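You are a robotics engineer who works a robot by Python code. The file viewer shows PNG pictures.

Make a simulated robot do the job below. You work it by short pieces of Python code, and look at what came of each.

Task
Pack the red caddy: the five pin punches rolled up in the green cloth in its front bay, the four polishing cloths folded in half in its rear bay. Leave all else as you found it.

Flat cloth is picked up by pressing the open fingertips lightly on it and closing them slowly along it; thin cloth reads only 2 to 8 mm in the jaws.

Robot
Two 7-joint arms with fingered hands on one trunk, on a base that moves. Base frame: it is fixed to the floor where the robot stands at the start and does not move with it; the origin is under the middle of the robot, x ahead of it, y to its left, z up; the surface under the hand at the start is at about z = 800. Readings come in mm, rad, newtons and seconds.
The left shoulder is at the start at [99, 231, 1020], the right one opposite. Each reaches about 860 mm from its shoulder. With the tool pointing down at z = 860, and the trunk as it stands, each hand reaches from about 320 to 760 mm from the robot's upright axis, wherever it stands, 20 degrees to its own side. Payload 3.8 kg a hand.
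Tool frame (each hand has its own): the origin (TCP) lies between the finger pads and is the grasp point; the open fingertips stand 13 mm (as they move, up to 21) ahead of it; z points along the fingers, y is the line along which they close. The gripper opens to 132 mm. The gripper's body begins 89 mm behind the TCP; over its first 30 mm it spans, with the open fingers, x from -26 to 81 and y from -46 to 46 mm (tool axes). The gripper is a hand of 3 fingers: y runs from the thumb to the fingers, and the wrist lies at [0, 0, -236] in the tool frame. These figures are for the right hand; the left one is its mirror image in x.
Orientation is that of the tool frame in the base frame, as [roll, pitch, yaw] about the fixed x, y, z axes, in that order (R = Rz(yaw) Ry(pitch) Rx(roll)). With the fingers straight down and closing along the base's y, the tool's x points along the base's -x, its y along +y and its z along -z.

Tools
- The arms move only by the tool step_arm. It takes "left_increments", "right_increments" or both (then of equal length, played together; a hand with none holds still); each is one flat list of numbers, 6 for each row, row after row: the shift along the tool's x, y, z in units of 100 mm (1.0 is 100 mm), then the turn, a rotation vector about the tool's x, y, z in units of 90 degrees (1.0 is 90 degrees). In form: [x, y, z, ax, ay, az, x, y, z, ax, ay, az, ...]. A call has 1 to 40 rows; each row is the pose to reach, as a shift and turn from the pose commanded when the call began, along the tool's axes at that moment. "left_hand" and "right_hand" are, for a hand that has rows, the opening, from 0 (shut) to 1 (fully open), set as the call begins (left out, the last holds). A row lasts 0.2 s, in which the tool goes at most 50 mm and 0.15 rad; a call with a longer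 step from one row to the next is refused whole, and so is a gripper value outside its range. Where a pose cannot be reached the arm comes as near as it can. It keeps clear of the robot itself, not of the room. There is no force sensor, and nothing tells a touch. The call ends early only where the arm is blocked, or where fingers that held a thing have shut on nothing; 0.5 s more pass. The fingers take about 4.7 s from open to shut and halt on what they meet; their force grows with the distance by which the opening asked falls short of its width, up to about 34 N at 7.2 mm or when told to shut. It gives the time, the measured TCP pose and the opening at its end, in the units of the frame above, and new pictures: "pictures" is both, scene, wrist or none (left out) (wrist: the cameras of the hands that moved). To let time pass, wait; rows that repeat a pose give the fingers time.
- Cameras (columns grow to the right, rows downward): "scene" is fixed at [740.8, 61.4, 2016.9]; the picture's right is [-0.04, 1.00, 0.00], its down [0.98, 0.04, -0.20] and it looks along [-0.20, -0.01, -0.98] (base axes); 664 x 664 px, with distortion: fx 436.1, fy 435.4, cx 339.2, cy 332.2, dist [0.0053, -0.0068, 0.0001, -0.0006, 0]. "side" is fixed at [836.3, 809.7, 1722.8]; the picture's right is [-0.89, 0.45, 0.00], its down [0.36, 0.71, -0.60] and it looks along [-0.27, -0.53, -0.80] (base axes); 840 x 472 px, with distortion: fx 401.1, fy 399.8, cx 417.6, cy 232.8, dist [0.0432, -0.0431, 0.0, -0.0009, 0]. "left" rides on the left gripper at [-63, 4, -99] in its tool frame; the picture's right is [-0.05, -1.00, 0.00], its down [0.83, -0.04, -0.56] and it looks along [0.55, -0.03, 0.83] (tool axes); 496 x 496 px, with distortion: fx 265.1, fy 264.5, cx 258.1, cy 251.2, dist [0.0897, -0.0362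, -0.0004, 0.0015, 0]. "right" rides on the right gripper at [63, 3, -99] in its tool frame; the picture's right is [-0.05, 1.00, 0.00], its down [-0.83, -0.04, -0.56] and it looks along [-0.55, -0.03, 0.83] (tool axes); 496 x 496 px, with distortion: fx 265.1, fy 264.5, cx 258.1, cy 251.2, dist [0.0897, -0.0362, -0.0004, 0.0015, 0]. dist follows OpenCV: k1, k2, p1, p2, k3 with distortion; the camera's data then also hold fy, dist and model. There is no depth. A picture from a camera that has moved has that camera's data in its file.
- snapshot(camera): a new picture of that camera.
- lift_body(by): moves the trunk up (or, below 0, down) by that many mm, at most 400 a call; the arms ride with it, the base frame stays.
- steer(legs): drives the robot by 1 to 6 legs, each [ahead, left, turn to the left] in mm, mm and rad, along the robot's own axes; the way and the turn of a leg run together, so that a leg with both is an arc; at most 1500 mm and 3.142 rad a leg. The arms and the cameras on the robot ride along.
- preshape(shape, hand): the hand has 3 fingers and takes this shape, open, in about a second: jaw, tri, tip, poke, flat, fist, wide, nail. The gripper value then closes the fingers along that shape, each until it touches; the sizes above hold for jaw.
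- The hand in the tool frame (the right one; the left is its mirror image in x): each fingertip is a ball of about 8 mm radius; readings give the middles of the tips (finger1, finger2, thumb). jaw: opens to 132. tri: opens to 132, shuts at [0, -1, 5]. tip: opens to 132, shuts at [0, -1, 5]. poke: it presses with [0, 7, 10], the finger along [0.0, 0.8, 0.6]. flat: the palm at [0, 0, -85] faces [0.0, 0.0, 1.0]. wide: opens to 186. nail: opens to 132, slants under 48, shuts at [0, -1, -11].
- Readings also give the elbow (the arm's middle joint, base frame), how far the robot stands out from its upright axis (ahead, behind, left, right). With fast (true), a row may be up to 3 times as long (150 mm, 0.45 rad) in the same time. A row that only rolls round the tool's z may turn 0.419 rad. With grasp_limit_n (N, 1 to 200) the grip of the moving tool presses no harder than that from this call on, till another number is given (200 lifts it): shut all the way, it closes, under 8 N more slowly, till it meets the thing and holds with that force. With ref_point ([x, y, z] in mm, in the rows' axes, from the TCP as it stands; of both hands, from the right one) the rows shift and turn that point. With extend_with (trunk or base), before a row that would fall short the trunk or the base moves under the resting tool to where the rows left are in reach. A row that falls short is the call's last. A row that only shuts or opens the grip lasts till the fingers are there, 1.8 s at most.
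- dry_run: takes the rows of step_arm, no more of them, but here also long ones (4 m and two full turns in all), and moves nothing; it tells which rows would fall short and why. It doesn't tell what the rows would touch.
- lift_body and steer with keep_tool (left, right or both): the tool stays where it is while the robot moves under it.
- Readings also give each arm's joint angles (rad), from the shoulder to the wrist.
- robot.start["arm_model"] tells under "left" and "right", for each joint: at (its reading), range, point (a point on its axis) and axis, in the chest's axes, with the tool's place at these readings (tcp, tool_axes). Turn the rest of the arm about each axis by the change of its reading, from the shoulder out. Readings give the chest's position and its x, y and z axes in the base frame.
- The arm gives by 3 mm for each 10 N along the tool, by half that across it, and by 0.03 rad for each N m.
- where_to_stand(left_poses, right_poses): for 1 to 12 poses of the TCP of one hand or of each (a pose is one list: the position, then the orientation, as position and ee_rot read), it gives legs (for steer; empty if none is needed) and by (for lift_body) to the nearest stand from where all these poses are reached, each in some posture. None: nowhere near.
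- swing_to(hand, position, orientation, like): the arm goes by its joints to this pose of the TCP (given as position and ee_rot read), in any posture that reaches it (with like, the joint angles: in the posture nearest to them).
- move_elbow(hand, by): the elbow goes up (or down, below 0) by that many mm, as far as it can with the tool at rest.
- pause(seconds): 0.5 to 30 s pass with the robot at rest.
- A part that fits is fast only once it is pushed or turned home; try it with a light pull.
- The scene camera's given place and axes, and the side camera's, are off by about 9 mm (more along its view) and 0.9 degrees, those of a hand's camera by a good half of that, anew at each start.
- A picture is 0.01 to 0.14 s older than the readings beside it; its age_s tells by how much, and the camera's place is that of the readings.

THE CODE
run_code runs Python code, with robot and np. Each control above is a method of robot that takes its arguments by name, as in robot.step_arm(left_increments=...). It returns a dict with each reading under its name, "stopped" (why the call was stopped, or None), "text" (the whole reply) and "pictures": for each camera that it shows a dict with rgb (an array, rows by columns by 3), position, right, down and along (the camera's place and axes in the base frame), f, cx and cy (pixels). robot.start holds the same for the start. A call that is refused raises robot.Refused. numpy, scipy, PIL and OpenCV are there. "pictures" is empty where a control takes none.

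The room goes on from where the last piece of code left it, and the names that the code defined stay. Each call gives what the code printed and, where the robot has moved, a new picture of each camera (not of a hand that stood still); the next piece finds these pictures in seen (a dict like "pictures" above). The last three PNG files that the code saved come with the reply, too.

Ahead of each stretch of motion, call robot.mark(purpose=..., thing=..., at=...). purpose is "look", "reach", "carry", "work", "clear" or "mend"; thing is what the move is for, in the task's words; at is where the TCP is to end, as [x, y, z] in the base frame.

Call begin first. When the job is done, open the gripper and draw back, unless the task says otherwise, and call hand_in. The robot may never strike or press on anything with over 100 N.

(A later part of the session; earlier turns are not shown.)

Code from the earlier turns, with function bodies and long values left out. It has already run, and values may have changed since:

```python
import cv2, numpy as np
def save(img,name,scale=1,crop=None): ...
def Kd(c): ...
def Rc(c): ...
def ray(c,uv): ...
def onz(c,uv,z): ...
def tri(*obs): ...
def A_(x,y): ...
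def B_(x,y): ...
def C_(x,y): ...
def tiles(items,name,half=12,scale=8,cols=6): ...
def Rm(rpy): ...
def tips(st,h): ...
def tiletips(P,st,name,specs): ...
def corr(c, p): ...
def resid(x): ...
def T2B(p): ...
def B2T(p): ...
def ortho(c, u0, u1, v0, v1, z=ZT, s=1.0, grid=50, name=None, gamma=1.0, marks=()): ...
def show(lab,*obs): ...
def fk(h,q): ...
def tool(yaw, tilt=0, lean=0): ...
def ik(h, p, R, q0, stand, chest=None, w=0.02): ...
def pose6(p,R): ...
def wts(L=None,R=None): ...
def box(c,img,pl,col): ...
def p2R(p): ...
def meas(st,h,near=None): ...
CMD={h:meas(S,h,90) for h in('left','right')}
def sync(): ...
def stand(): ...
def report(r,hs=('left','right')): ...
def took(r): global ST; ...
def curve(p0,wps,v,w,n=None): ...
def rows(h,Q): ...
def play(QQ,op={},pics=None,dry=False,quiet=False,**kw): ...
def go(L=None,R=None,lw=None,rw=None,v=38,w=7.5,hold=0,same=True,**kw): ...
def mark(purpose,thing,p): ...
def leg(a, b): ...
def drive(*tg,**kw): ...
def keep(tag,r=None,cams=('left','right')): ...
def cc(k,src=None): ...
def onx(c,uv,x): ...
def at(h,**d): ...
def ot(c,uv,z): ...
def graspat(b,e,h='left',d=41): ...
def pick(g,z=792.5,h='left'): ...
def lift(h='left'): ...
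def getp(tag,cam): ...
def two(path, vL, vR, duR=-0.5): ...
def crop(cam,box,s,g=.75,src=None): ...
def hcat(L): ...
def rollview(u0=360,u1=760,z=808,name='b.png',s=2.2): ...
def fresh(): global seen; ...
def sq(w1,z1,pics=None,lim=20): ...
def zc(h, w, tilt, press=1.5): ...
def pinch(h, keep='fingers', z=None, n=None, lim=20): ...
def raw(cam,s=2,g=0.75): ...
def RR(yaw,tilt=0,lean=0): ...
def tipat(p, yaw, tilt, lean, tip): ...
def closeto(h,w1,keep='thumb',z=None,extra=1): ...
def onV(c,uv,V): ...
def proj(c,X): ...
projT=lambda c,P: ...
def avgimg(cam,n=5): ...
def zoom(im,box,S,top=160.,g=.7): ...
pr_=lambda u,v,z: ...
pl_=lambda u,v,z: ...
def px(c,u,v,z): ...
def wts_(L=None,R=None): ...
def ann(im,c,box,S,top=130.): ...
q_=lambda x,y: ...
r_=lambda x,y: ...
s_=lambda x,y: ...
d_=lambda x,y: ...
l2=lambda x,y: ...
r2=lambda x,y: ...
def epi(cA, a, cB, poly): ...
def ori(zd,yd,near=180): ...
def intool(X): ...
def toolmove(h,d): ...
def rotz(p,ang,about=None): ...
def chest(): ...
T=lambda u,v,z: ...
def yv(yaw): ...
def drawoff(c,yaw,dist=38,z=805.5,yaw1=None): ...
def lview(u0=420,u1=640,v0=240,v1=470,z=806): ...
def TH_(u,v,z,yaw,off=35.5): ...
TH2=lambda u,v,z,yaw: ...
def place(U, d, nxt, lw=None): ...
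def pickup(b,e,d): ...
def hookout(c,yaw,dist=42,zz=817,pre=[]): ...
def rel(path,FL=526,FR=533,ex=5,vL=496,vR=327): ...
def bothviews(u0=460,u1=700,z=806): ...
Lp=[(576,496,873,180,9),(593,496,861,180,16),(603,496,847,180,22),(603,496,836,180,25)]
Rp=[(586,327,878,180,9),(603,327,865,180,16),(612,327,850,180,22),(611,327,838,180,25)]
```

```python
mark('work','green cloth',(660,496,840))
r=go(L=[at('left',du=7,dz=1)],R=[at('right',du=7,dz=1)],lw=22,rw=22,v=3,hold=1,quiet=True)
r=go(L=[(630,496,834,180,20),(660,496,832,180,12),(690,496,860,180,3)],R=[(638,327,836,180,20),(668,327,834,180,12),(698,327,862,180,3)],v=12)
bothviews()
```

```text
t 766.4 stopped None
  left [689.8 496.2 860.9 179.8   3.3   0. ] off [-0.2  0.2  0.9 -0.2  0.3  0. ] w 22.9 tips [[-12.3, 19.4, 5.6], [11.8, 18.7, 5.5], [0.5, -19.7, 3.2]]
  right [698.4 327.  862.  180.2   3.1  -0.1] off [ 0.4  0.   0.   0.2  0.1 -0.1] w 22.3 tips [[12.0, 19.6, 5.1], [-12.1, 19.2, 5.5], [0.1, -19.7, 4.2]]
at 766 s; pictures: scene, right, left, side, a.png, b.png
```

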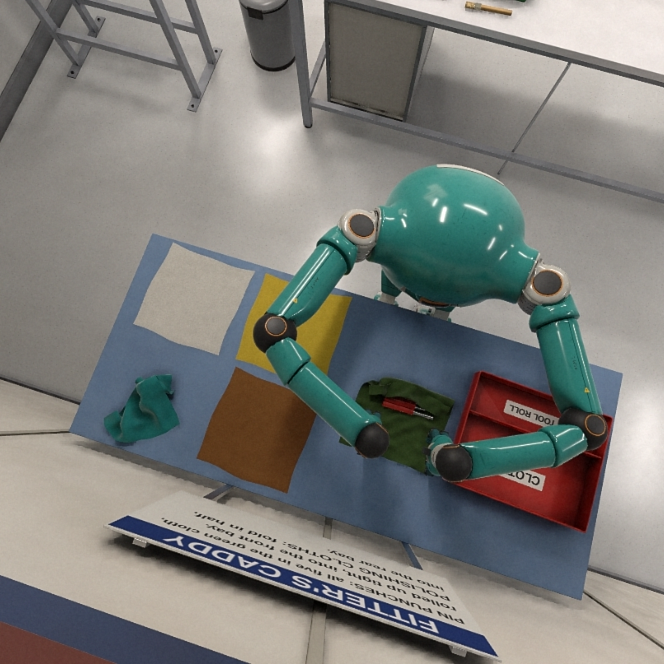

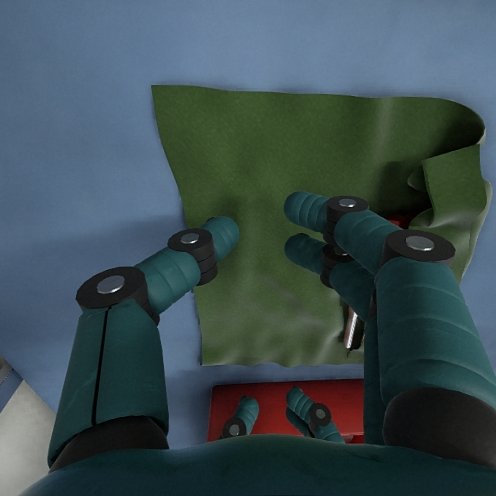

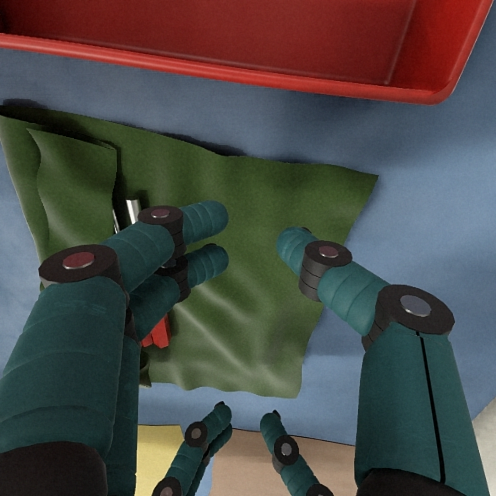

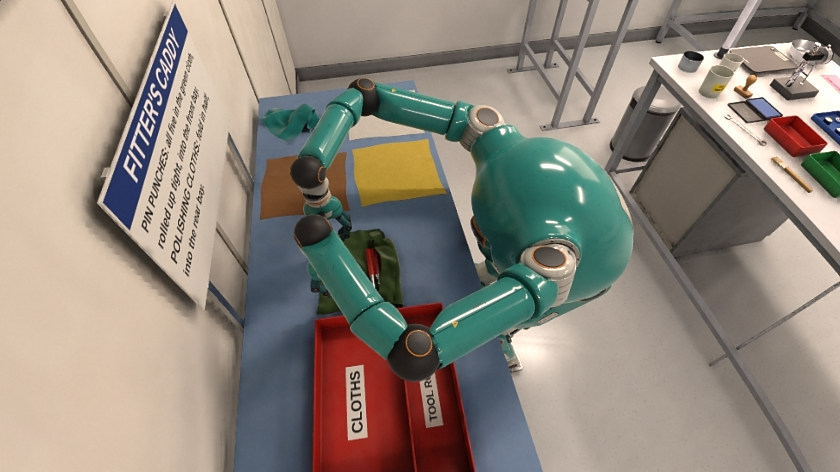

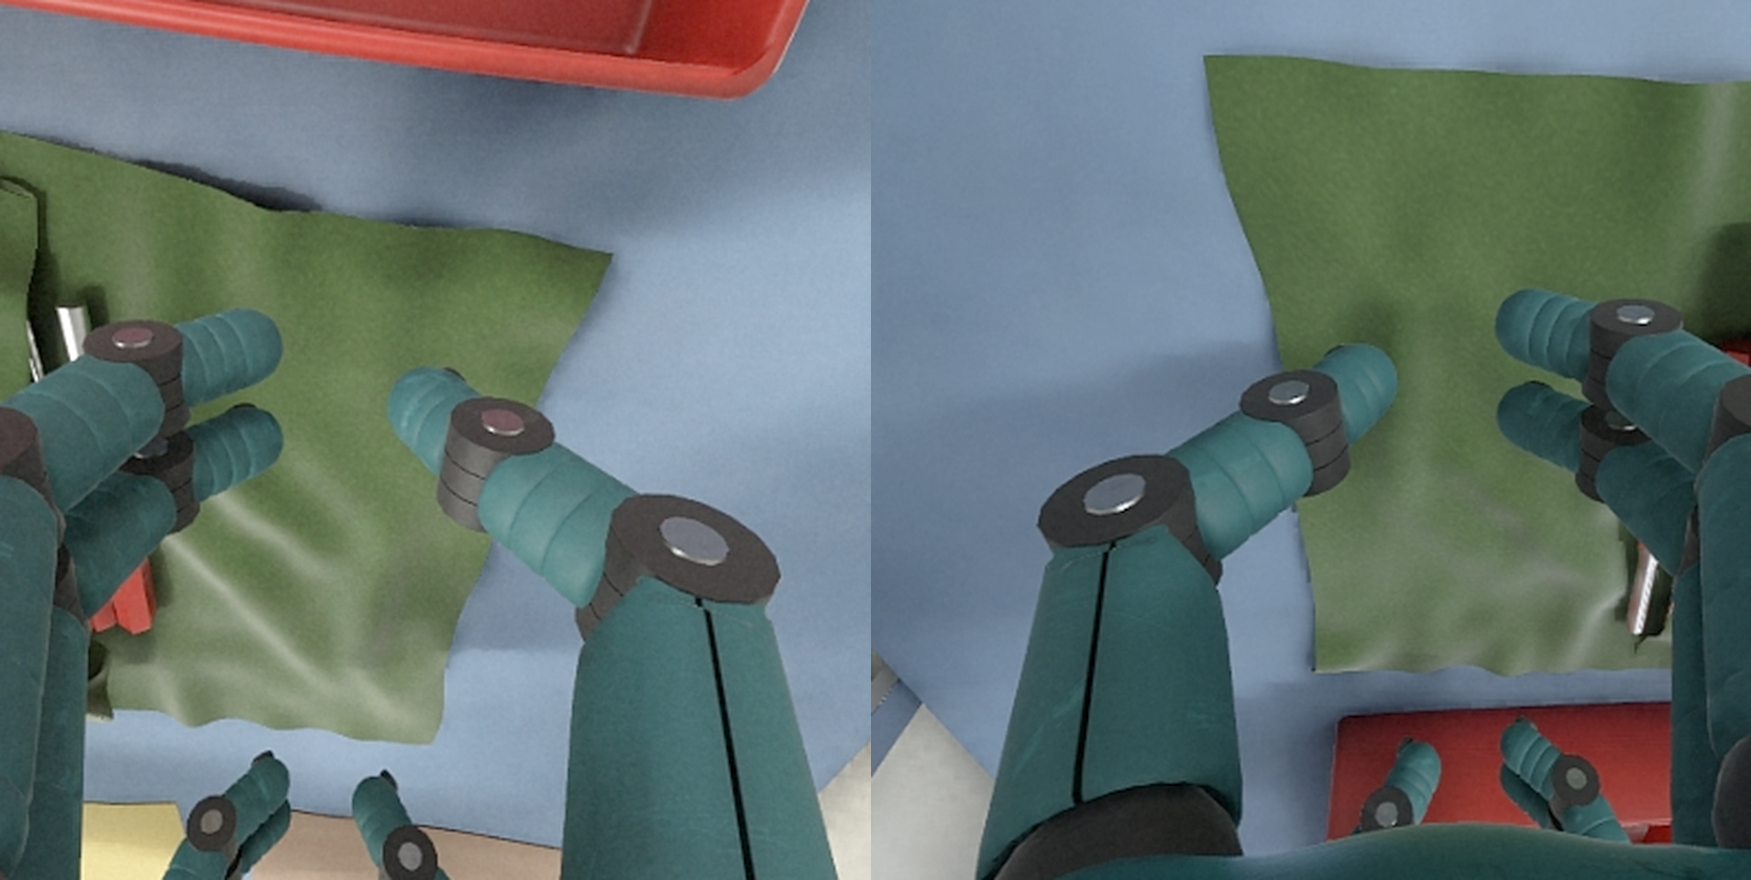

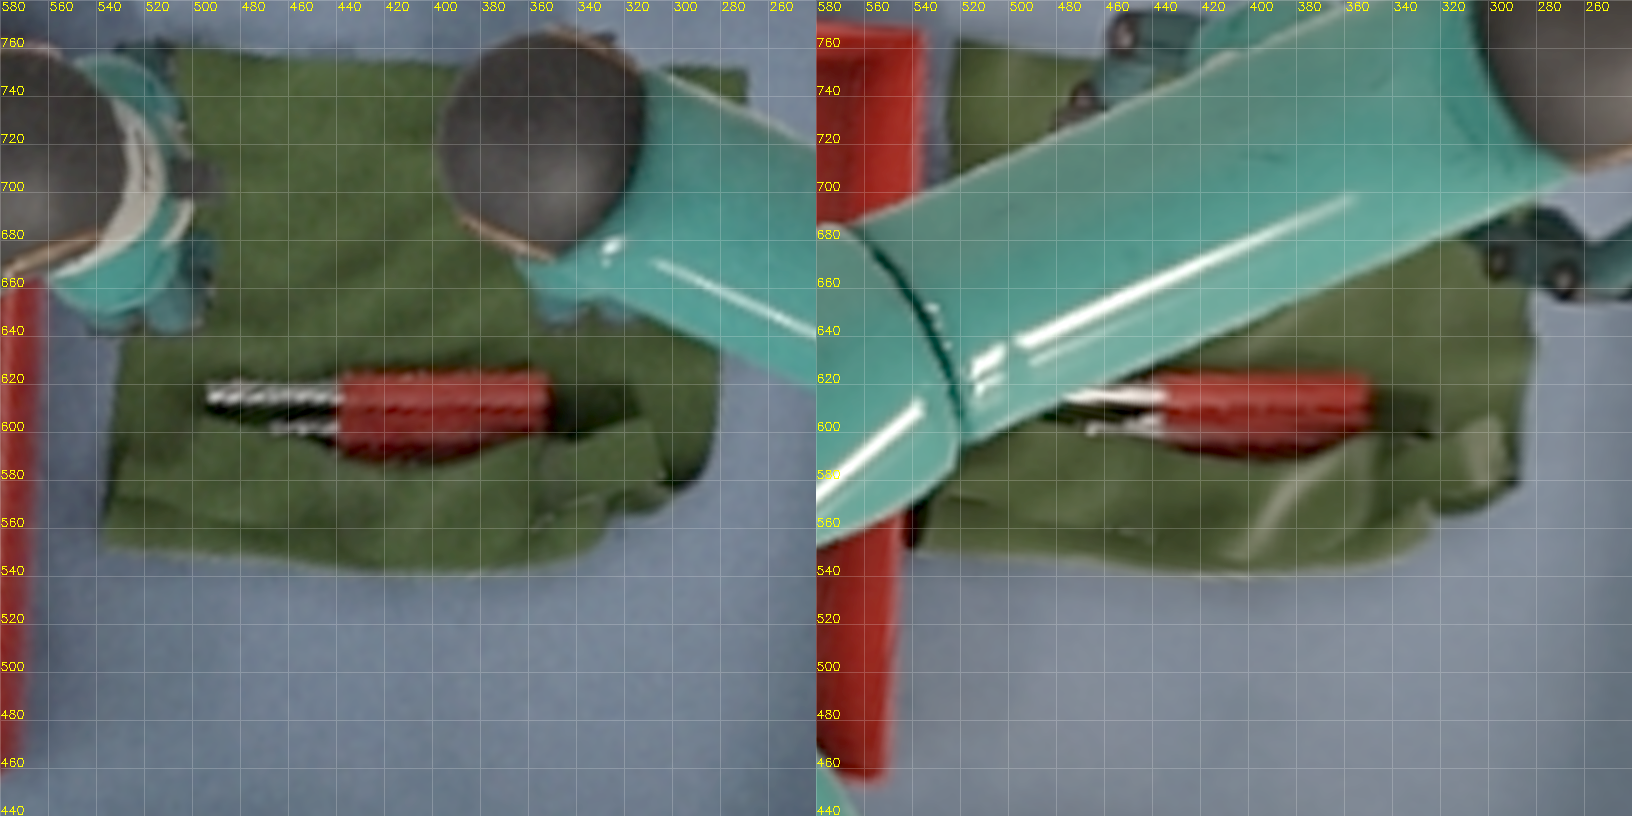

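```python
TF=lambda u,v,z: tipat((u,v,z),180,-17,0,(0,33,5))
mark('work','green cloth',TF(612,420,812))
r=go(L=[(640,460,880,180,-8),TF(560,422,850)],R=[(712,275,880,180,0)],lw=50,v=20,hold=1)
fresh()
save(hcat([crop('left',(0,0,400,460),2.2,g=.7),crop('right',(150,100,496,460),2.6,g=.7)]),'a.png')
save(hcat([ortho(cc('left'),510,680,270,560,z=815,s=3.2,grid=20,gamma=.65),ortho(cc('side'),510,680,270,560,z=815,s=3.2,grid=20,gamma=.65)]),'b.png')
```

```text
t 768.6 stopped None
  left [589.8 422.  873.  180.1 -16.9  -0.3] off [-0.3 -0.   0.6  0.1  0.1 -0.3] w 49.9 tips [[-12.3, 33.3, 5.6], [11.6, 33.1, 5.1], [0.1, -34.9, 3.6]]
  right [712.2 274.8 880.  180.2  -0.2   0. ] off [ 0.2 -0.2  0.   0.2 -0.2  0. ] w 22.3 tips [[12.0, 19.6, 5.1], [-12.1, 19.2, 5.5], [0.1, -19.7, 4.2]]
at 769 s; pictures: scene, right, left, side, a.png, b.png
```

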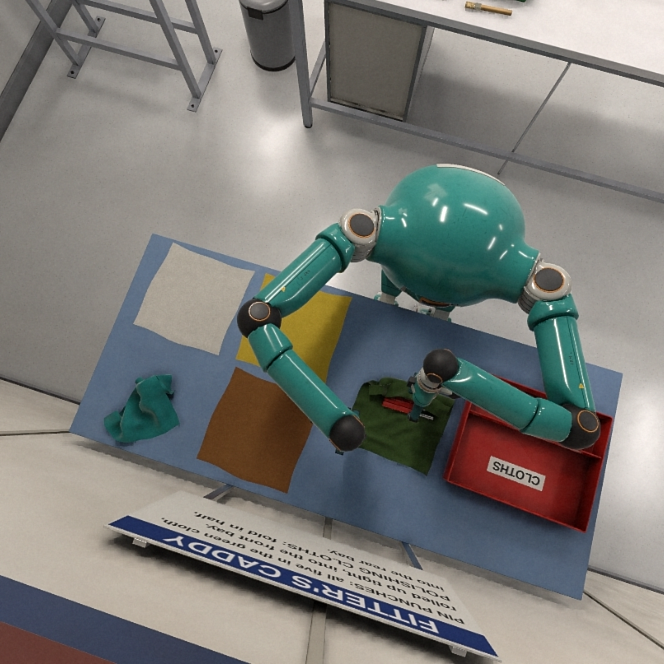

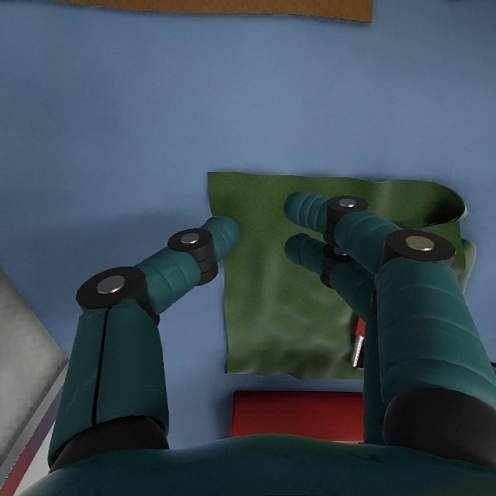

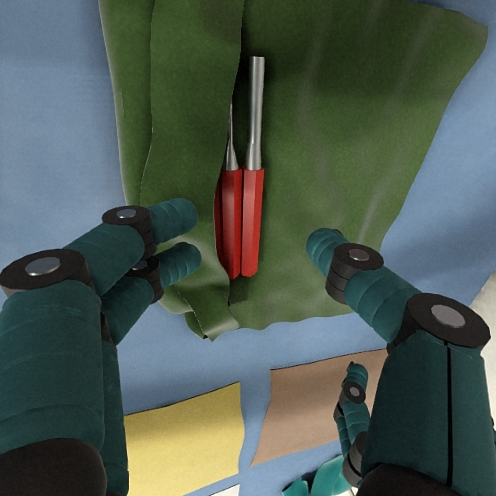

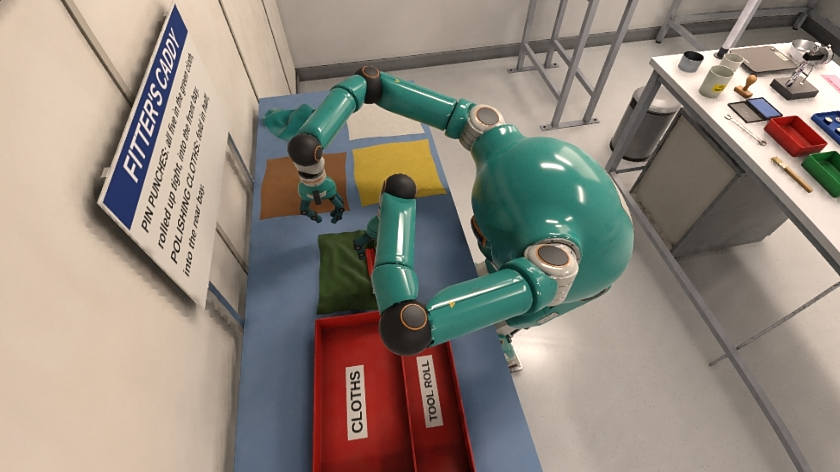

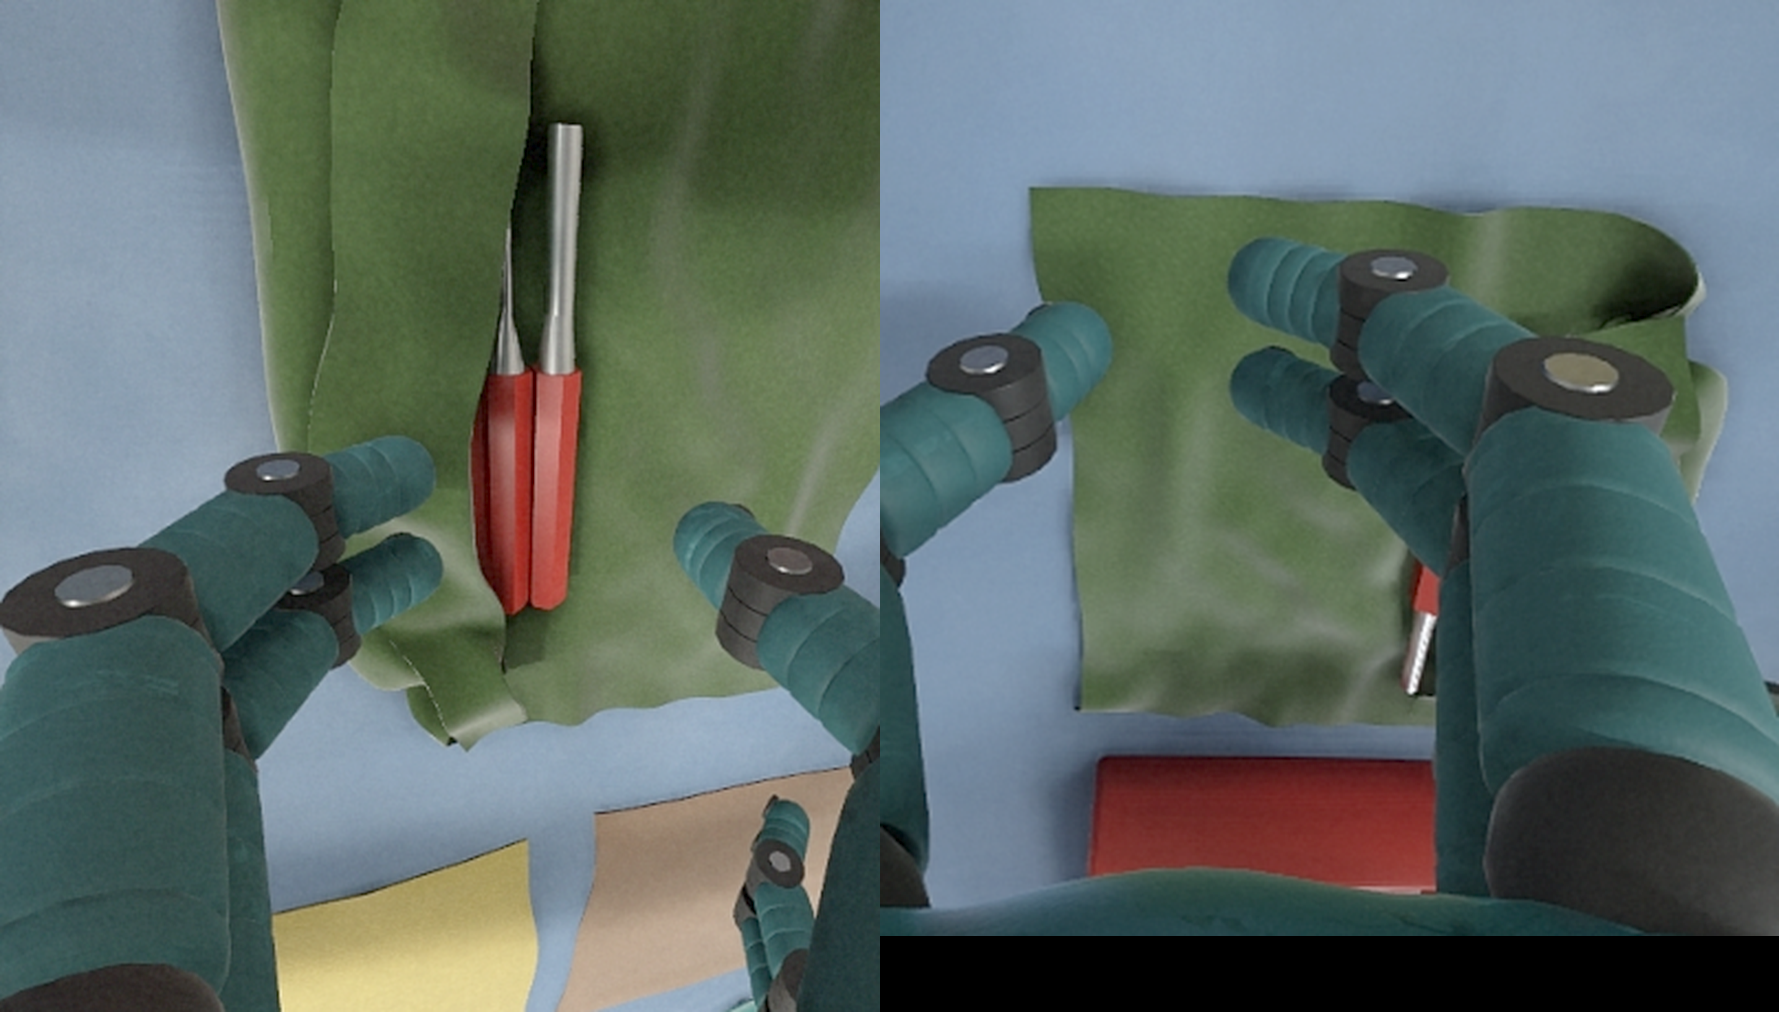

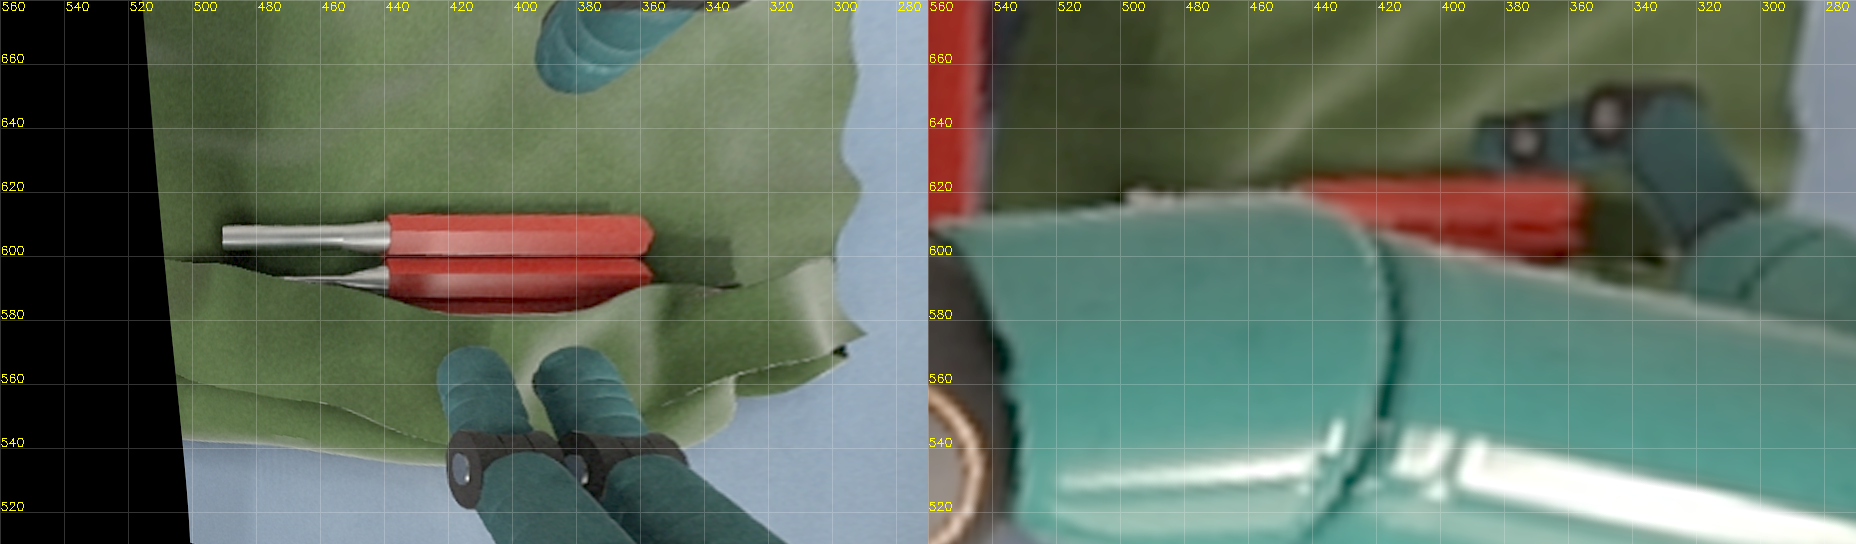

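```python
r=go(L=[TF(551,420,826),TF(551,420,815.5)],v=10)
r=go(L=[TF(575,420,815.5),TF(600,420,815.5),TF(612,420,814.5)],v=8)
fresh()
save(hcat([crop('left',(0,0,400,460),2.2,g=.7),crop('right',(150,100,496,460),2.6,g=.7)]),'a.png')
save(hcat([ortho(cc('scene'),510,680,270,560,z=815,s=3.2,grid=20,gamma=.65),ortho(cc('side'),510,680,270,560,z=815,s=3.2,grid=20,gamma=.65)]),'b.png')
```

```text
t 770.1 stopped None
  left [581.3 419.6 839.  180.1 -16.8  -0.3] off [ 0.2 -0.4  1.1  0.1  0.2 -0.3] w 49.9 tips [[-12.3, 33.3, 5.6], [11.6, 33.1, 5.1], [0.1, -34.9, 3.6]]
t 772.3 stopped None
  left [642.3 419.8 837.7 180.  -17.   -0.1] off [ 0.2 -0.2  0.8 -0.   0.  -0.1] w 50.2 tips [[-12.3, 33.3, 5.6], [11.6, 33.1, 5.1], [0.1, -34.9, 3.6]]
at 772 s; pictures: scene, left, side, a.png, b.png
```

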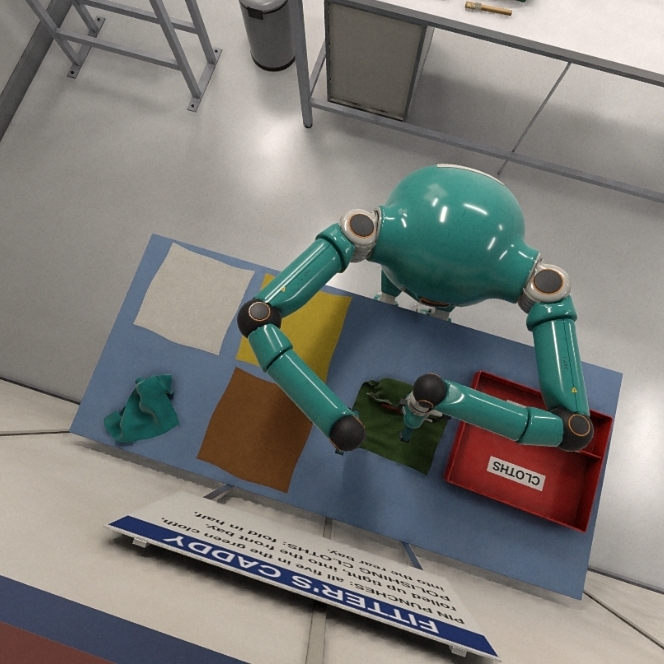

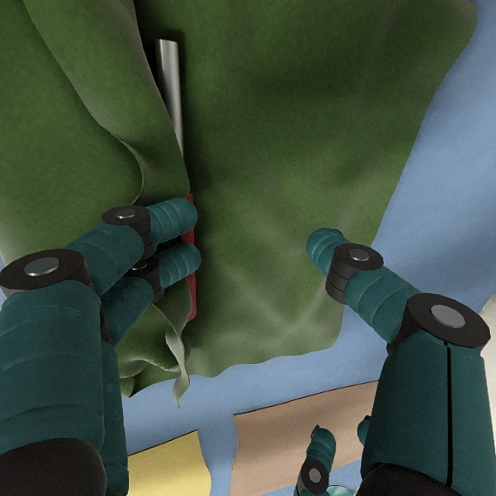

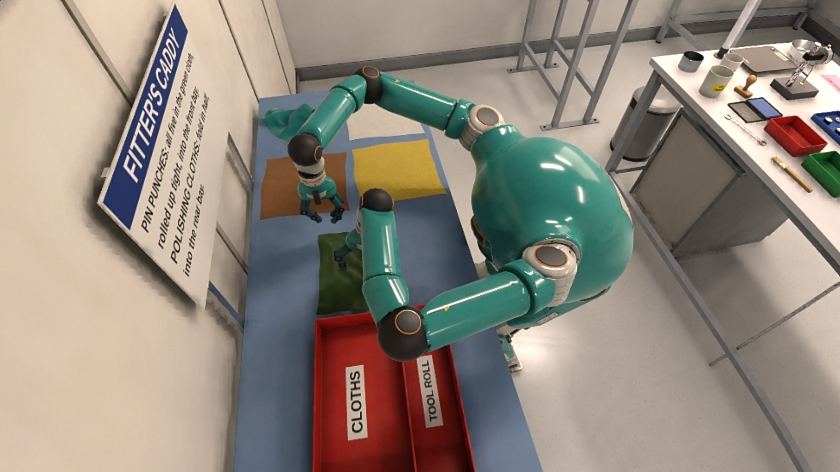

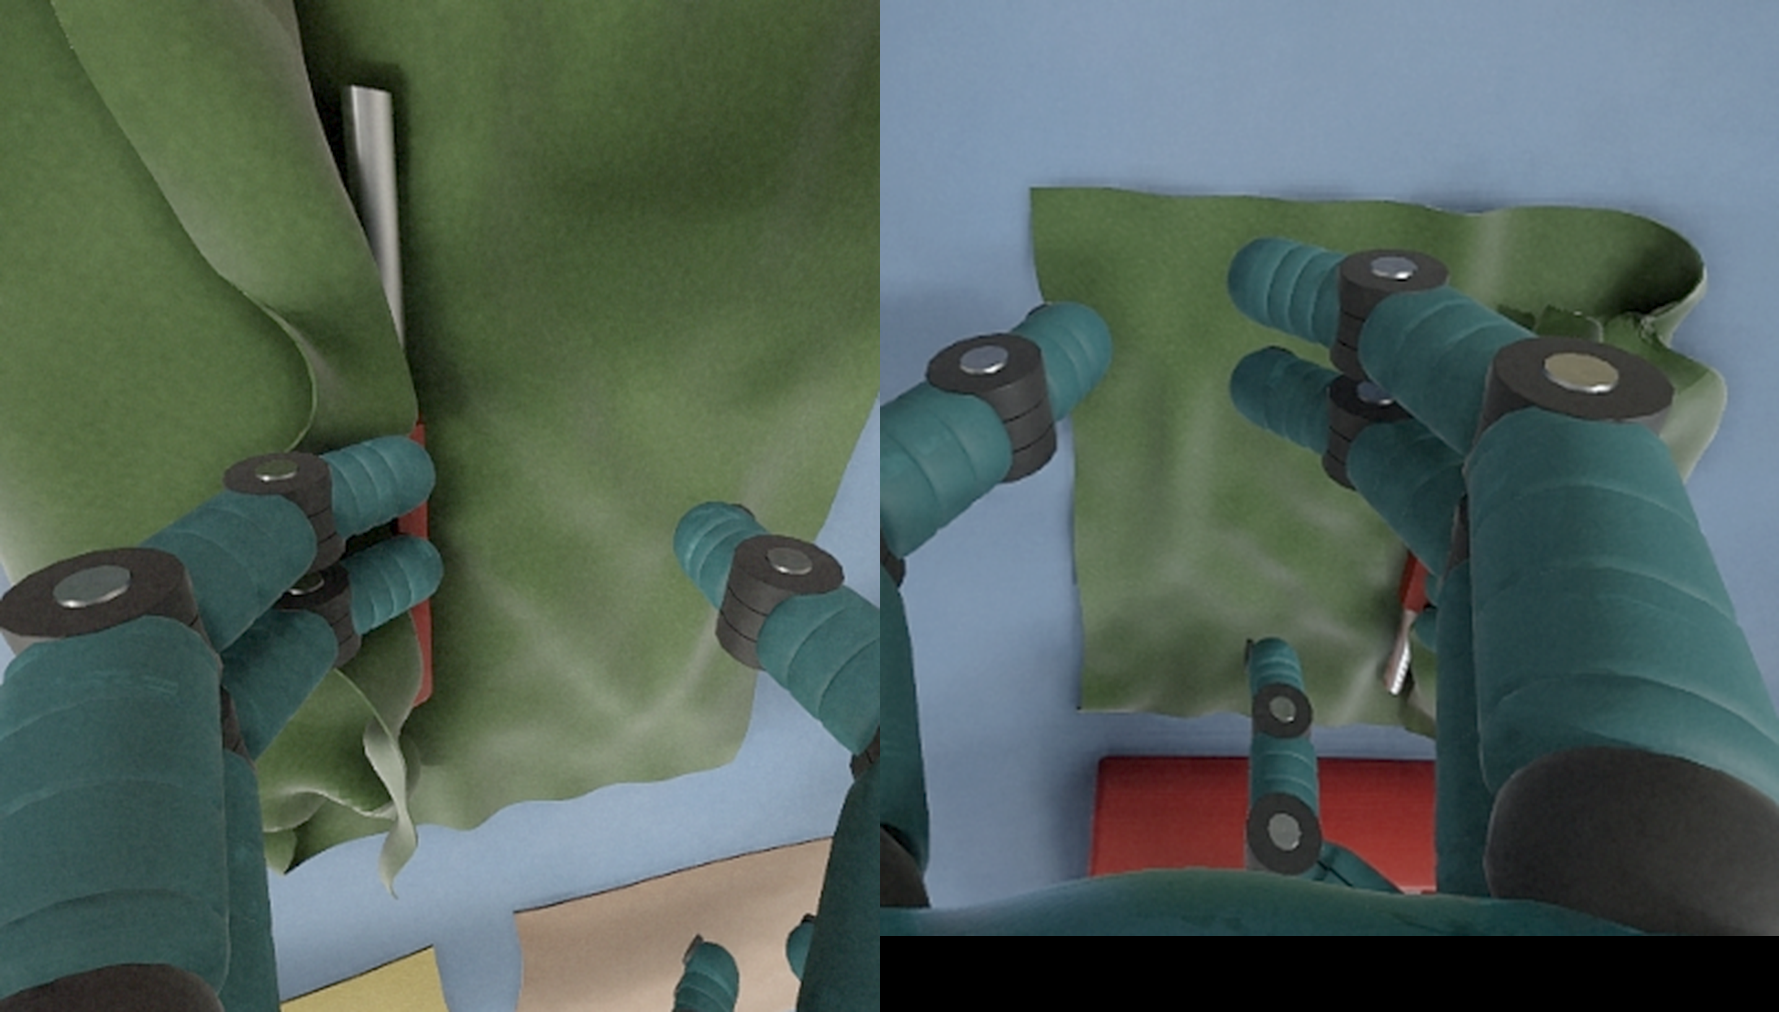

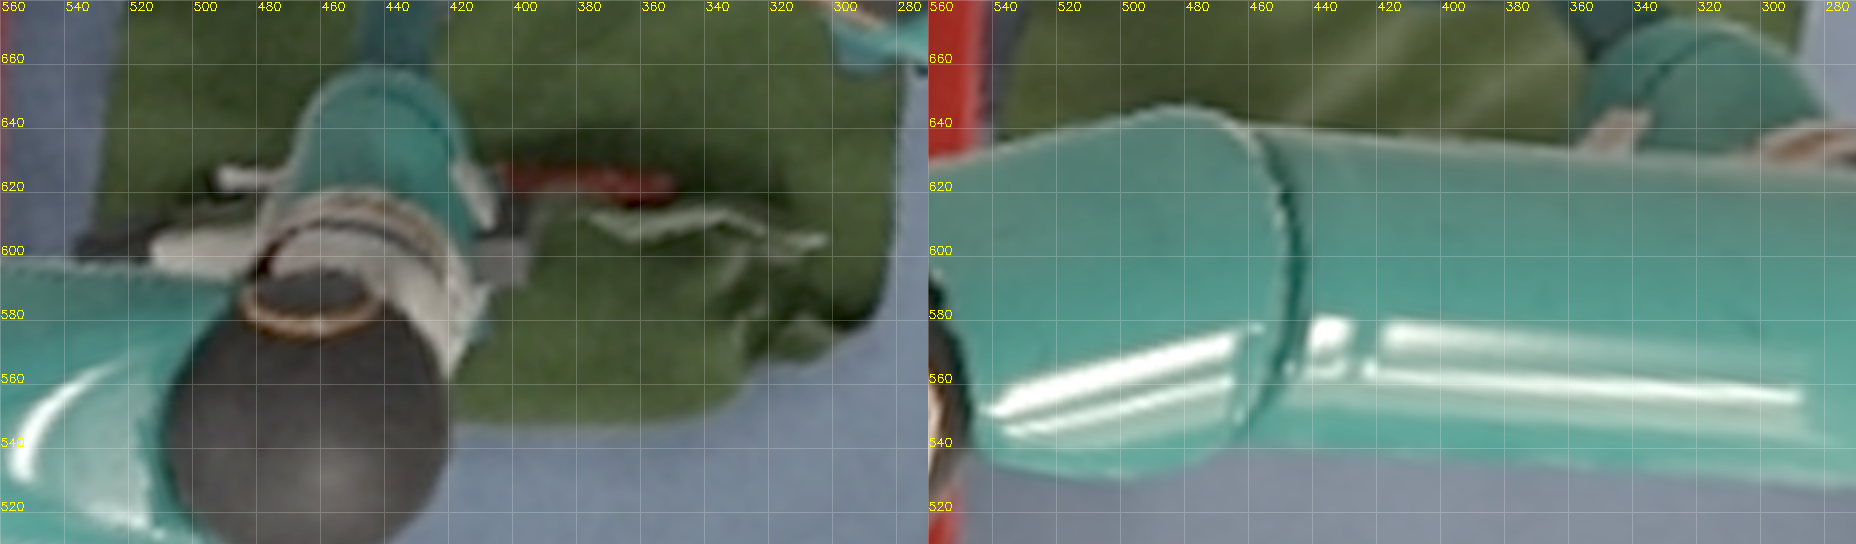

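```python
r=go(L=[TF(622,420,812),TF(636,420,806.5),TF(648,422,812),TF(640,470,850)],v=9)
fresh()
save(hcat([crop('left',(0,0,400,460),2.2,g=.7),crop('right',(150,100,496,460),2.6,g=.7)]),'a.png')
save(hcat([ortho(cc('scene'),510,680,270,560,z=815,s=3.2,grid=20,gamma=.65),ortho(cc('left'),510,680,270,560,z=815,s=3.2,grid=20,gamma=.65)]),'b.png')
```

```text
t 775.5 stopped None
  left [669.8 469.7 873.7 179.9 -17.2  -0.3] off [-0.3 -0.3  1.3 -0.1 -0.2 -0.3] w 50.2 tips [[-12.3, 33.3, 5.6], [11.6, 33.1, 5.1], [0.1, -34.9, 3.6]]
at 776 s; pictures: scene, left, side, a.png, b.png
```

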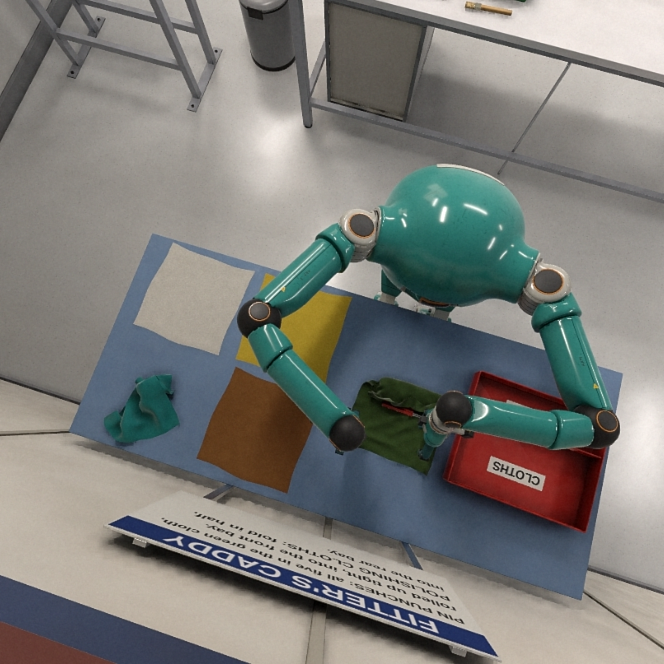

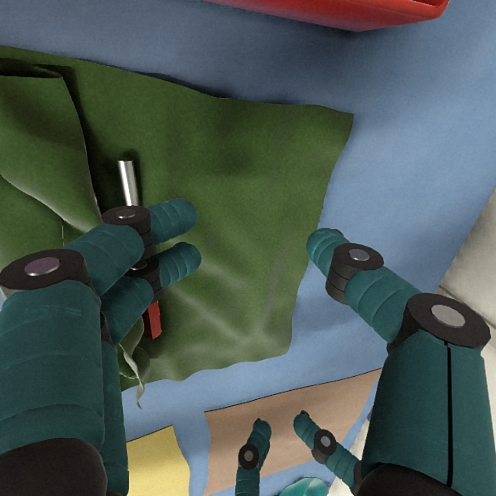

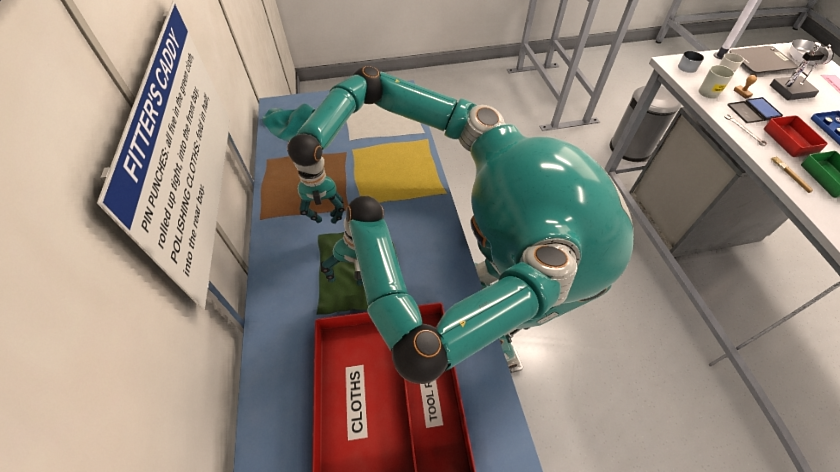

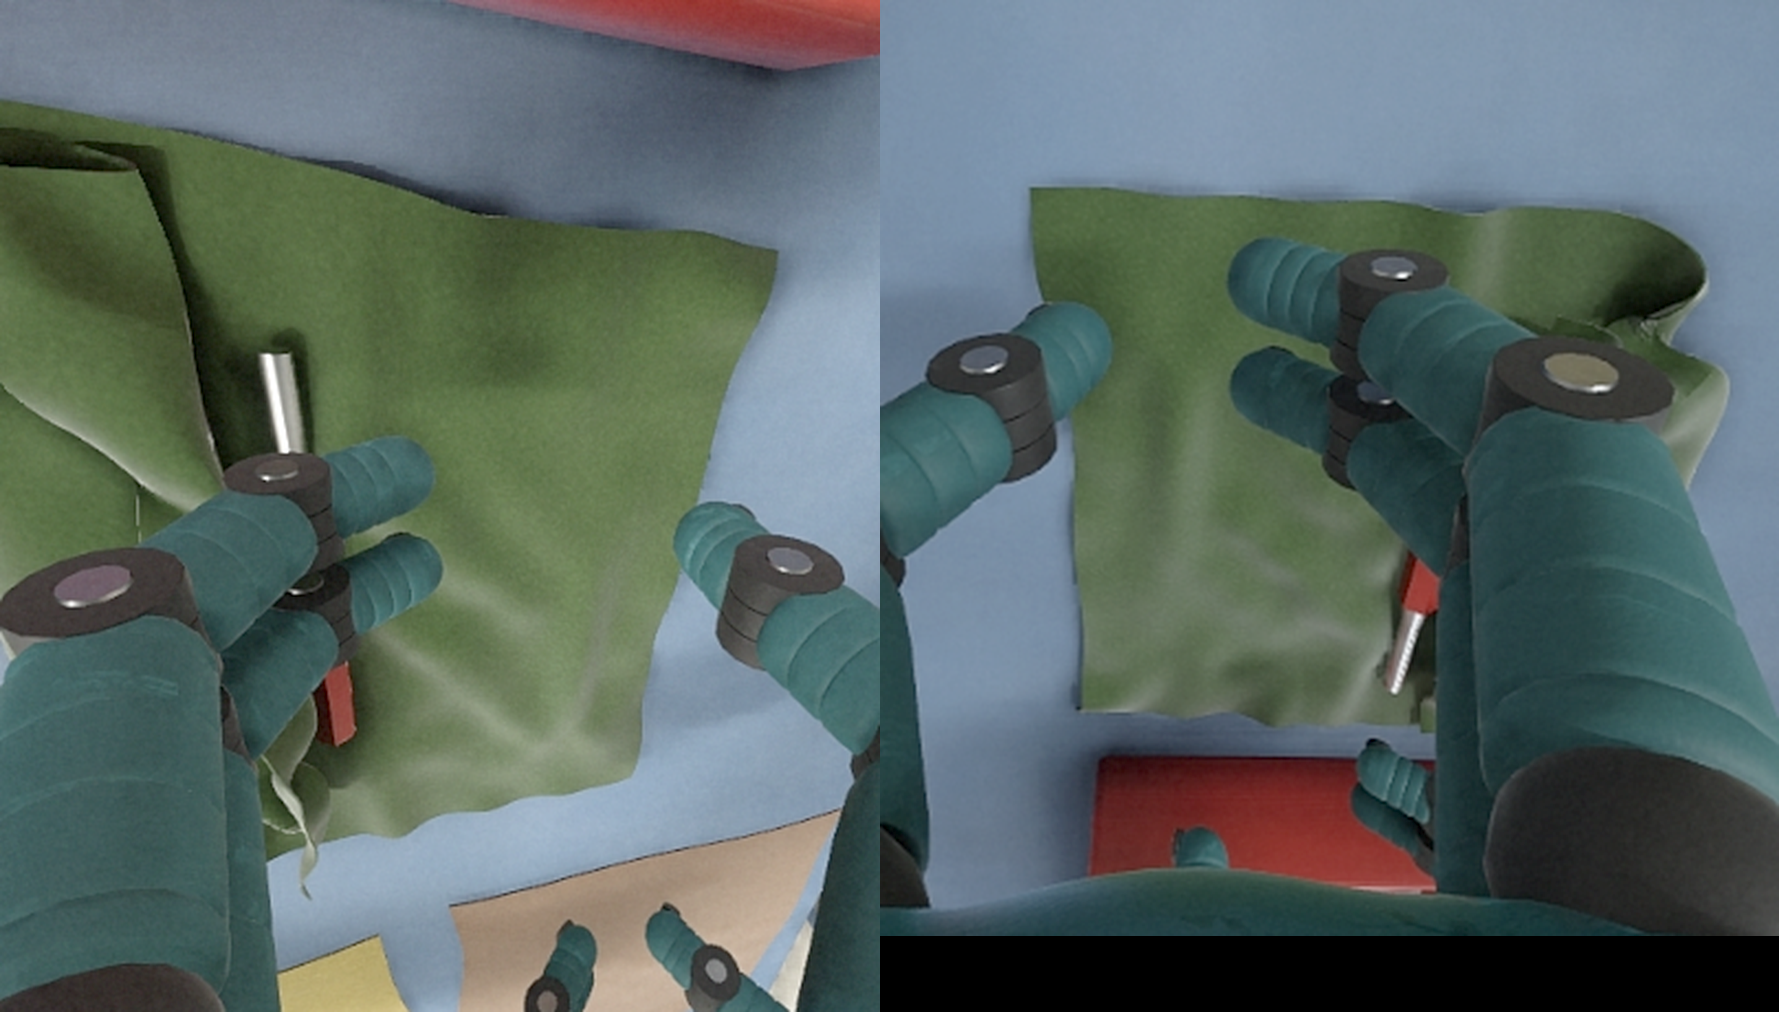

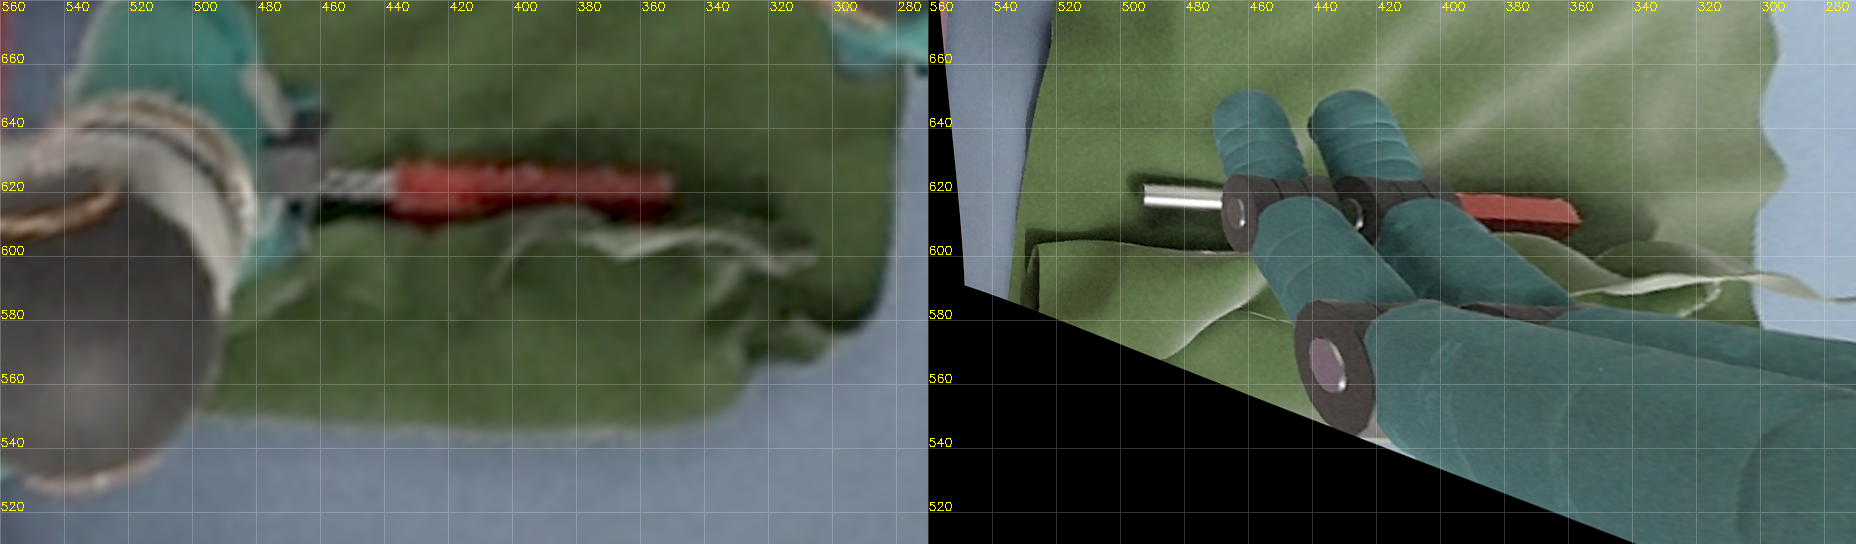

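```python
r=go(L=[TF(566,503,848)],R=[(650,300,890,180,-8),TF(570,328,856)],rw=50,v=20,hold=1)
fresh()
save(hcat([crop('left',(0,0,400,460),2.2,g=.7),crop('right',(96,0,496,460),2.2,g=.7)]),'a.png')
save(hcat([ortho(cc('left'),510,680,300,560,z=808,s=3.4,grid=20,gamma=.65),ortho(cc('right'),510,680,260,520,z=812,s=3.4,grid=20,gamma=.65)]),'b.png')
```

```text
t 777.6 stopped None
  left [596.2 503.4 871.4 180.  -17.2  -0.1] off [ 0.1  0.4  1.  -0.  -0.2 -0.1] w 50.2 tips [[-12.3, 33.3, 5.6], [11.6, 33.1, 5.1], [0.1, -34.9, 3.6]]
  right [600.3 327.9 878.4 180.1 -17.1  -0.1] off [ 0.2 -0.1 -0.   0.1 -0.1 -0.1] w 49.9 tips [[12.0, 33.7, 4.3], [-11.5, 32.7, 5.0], [-0.5, -33.8, 4.5]]
at 778 s; pictures: scene, right, left, side, a.png, b.png
```

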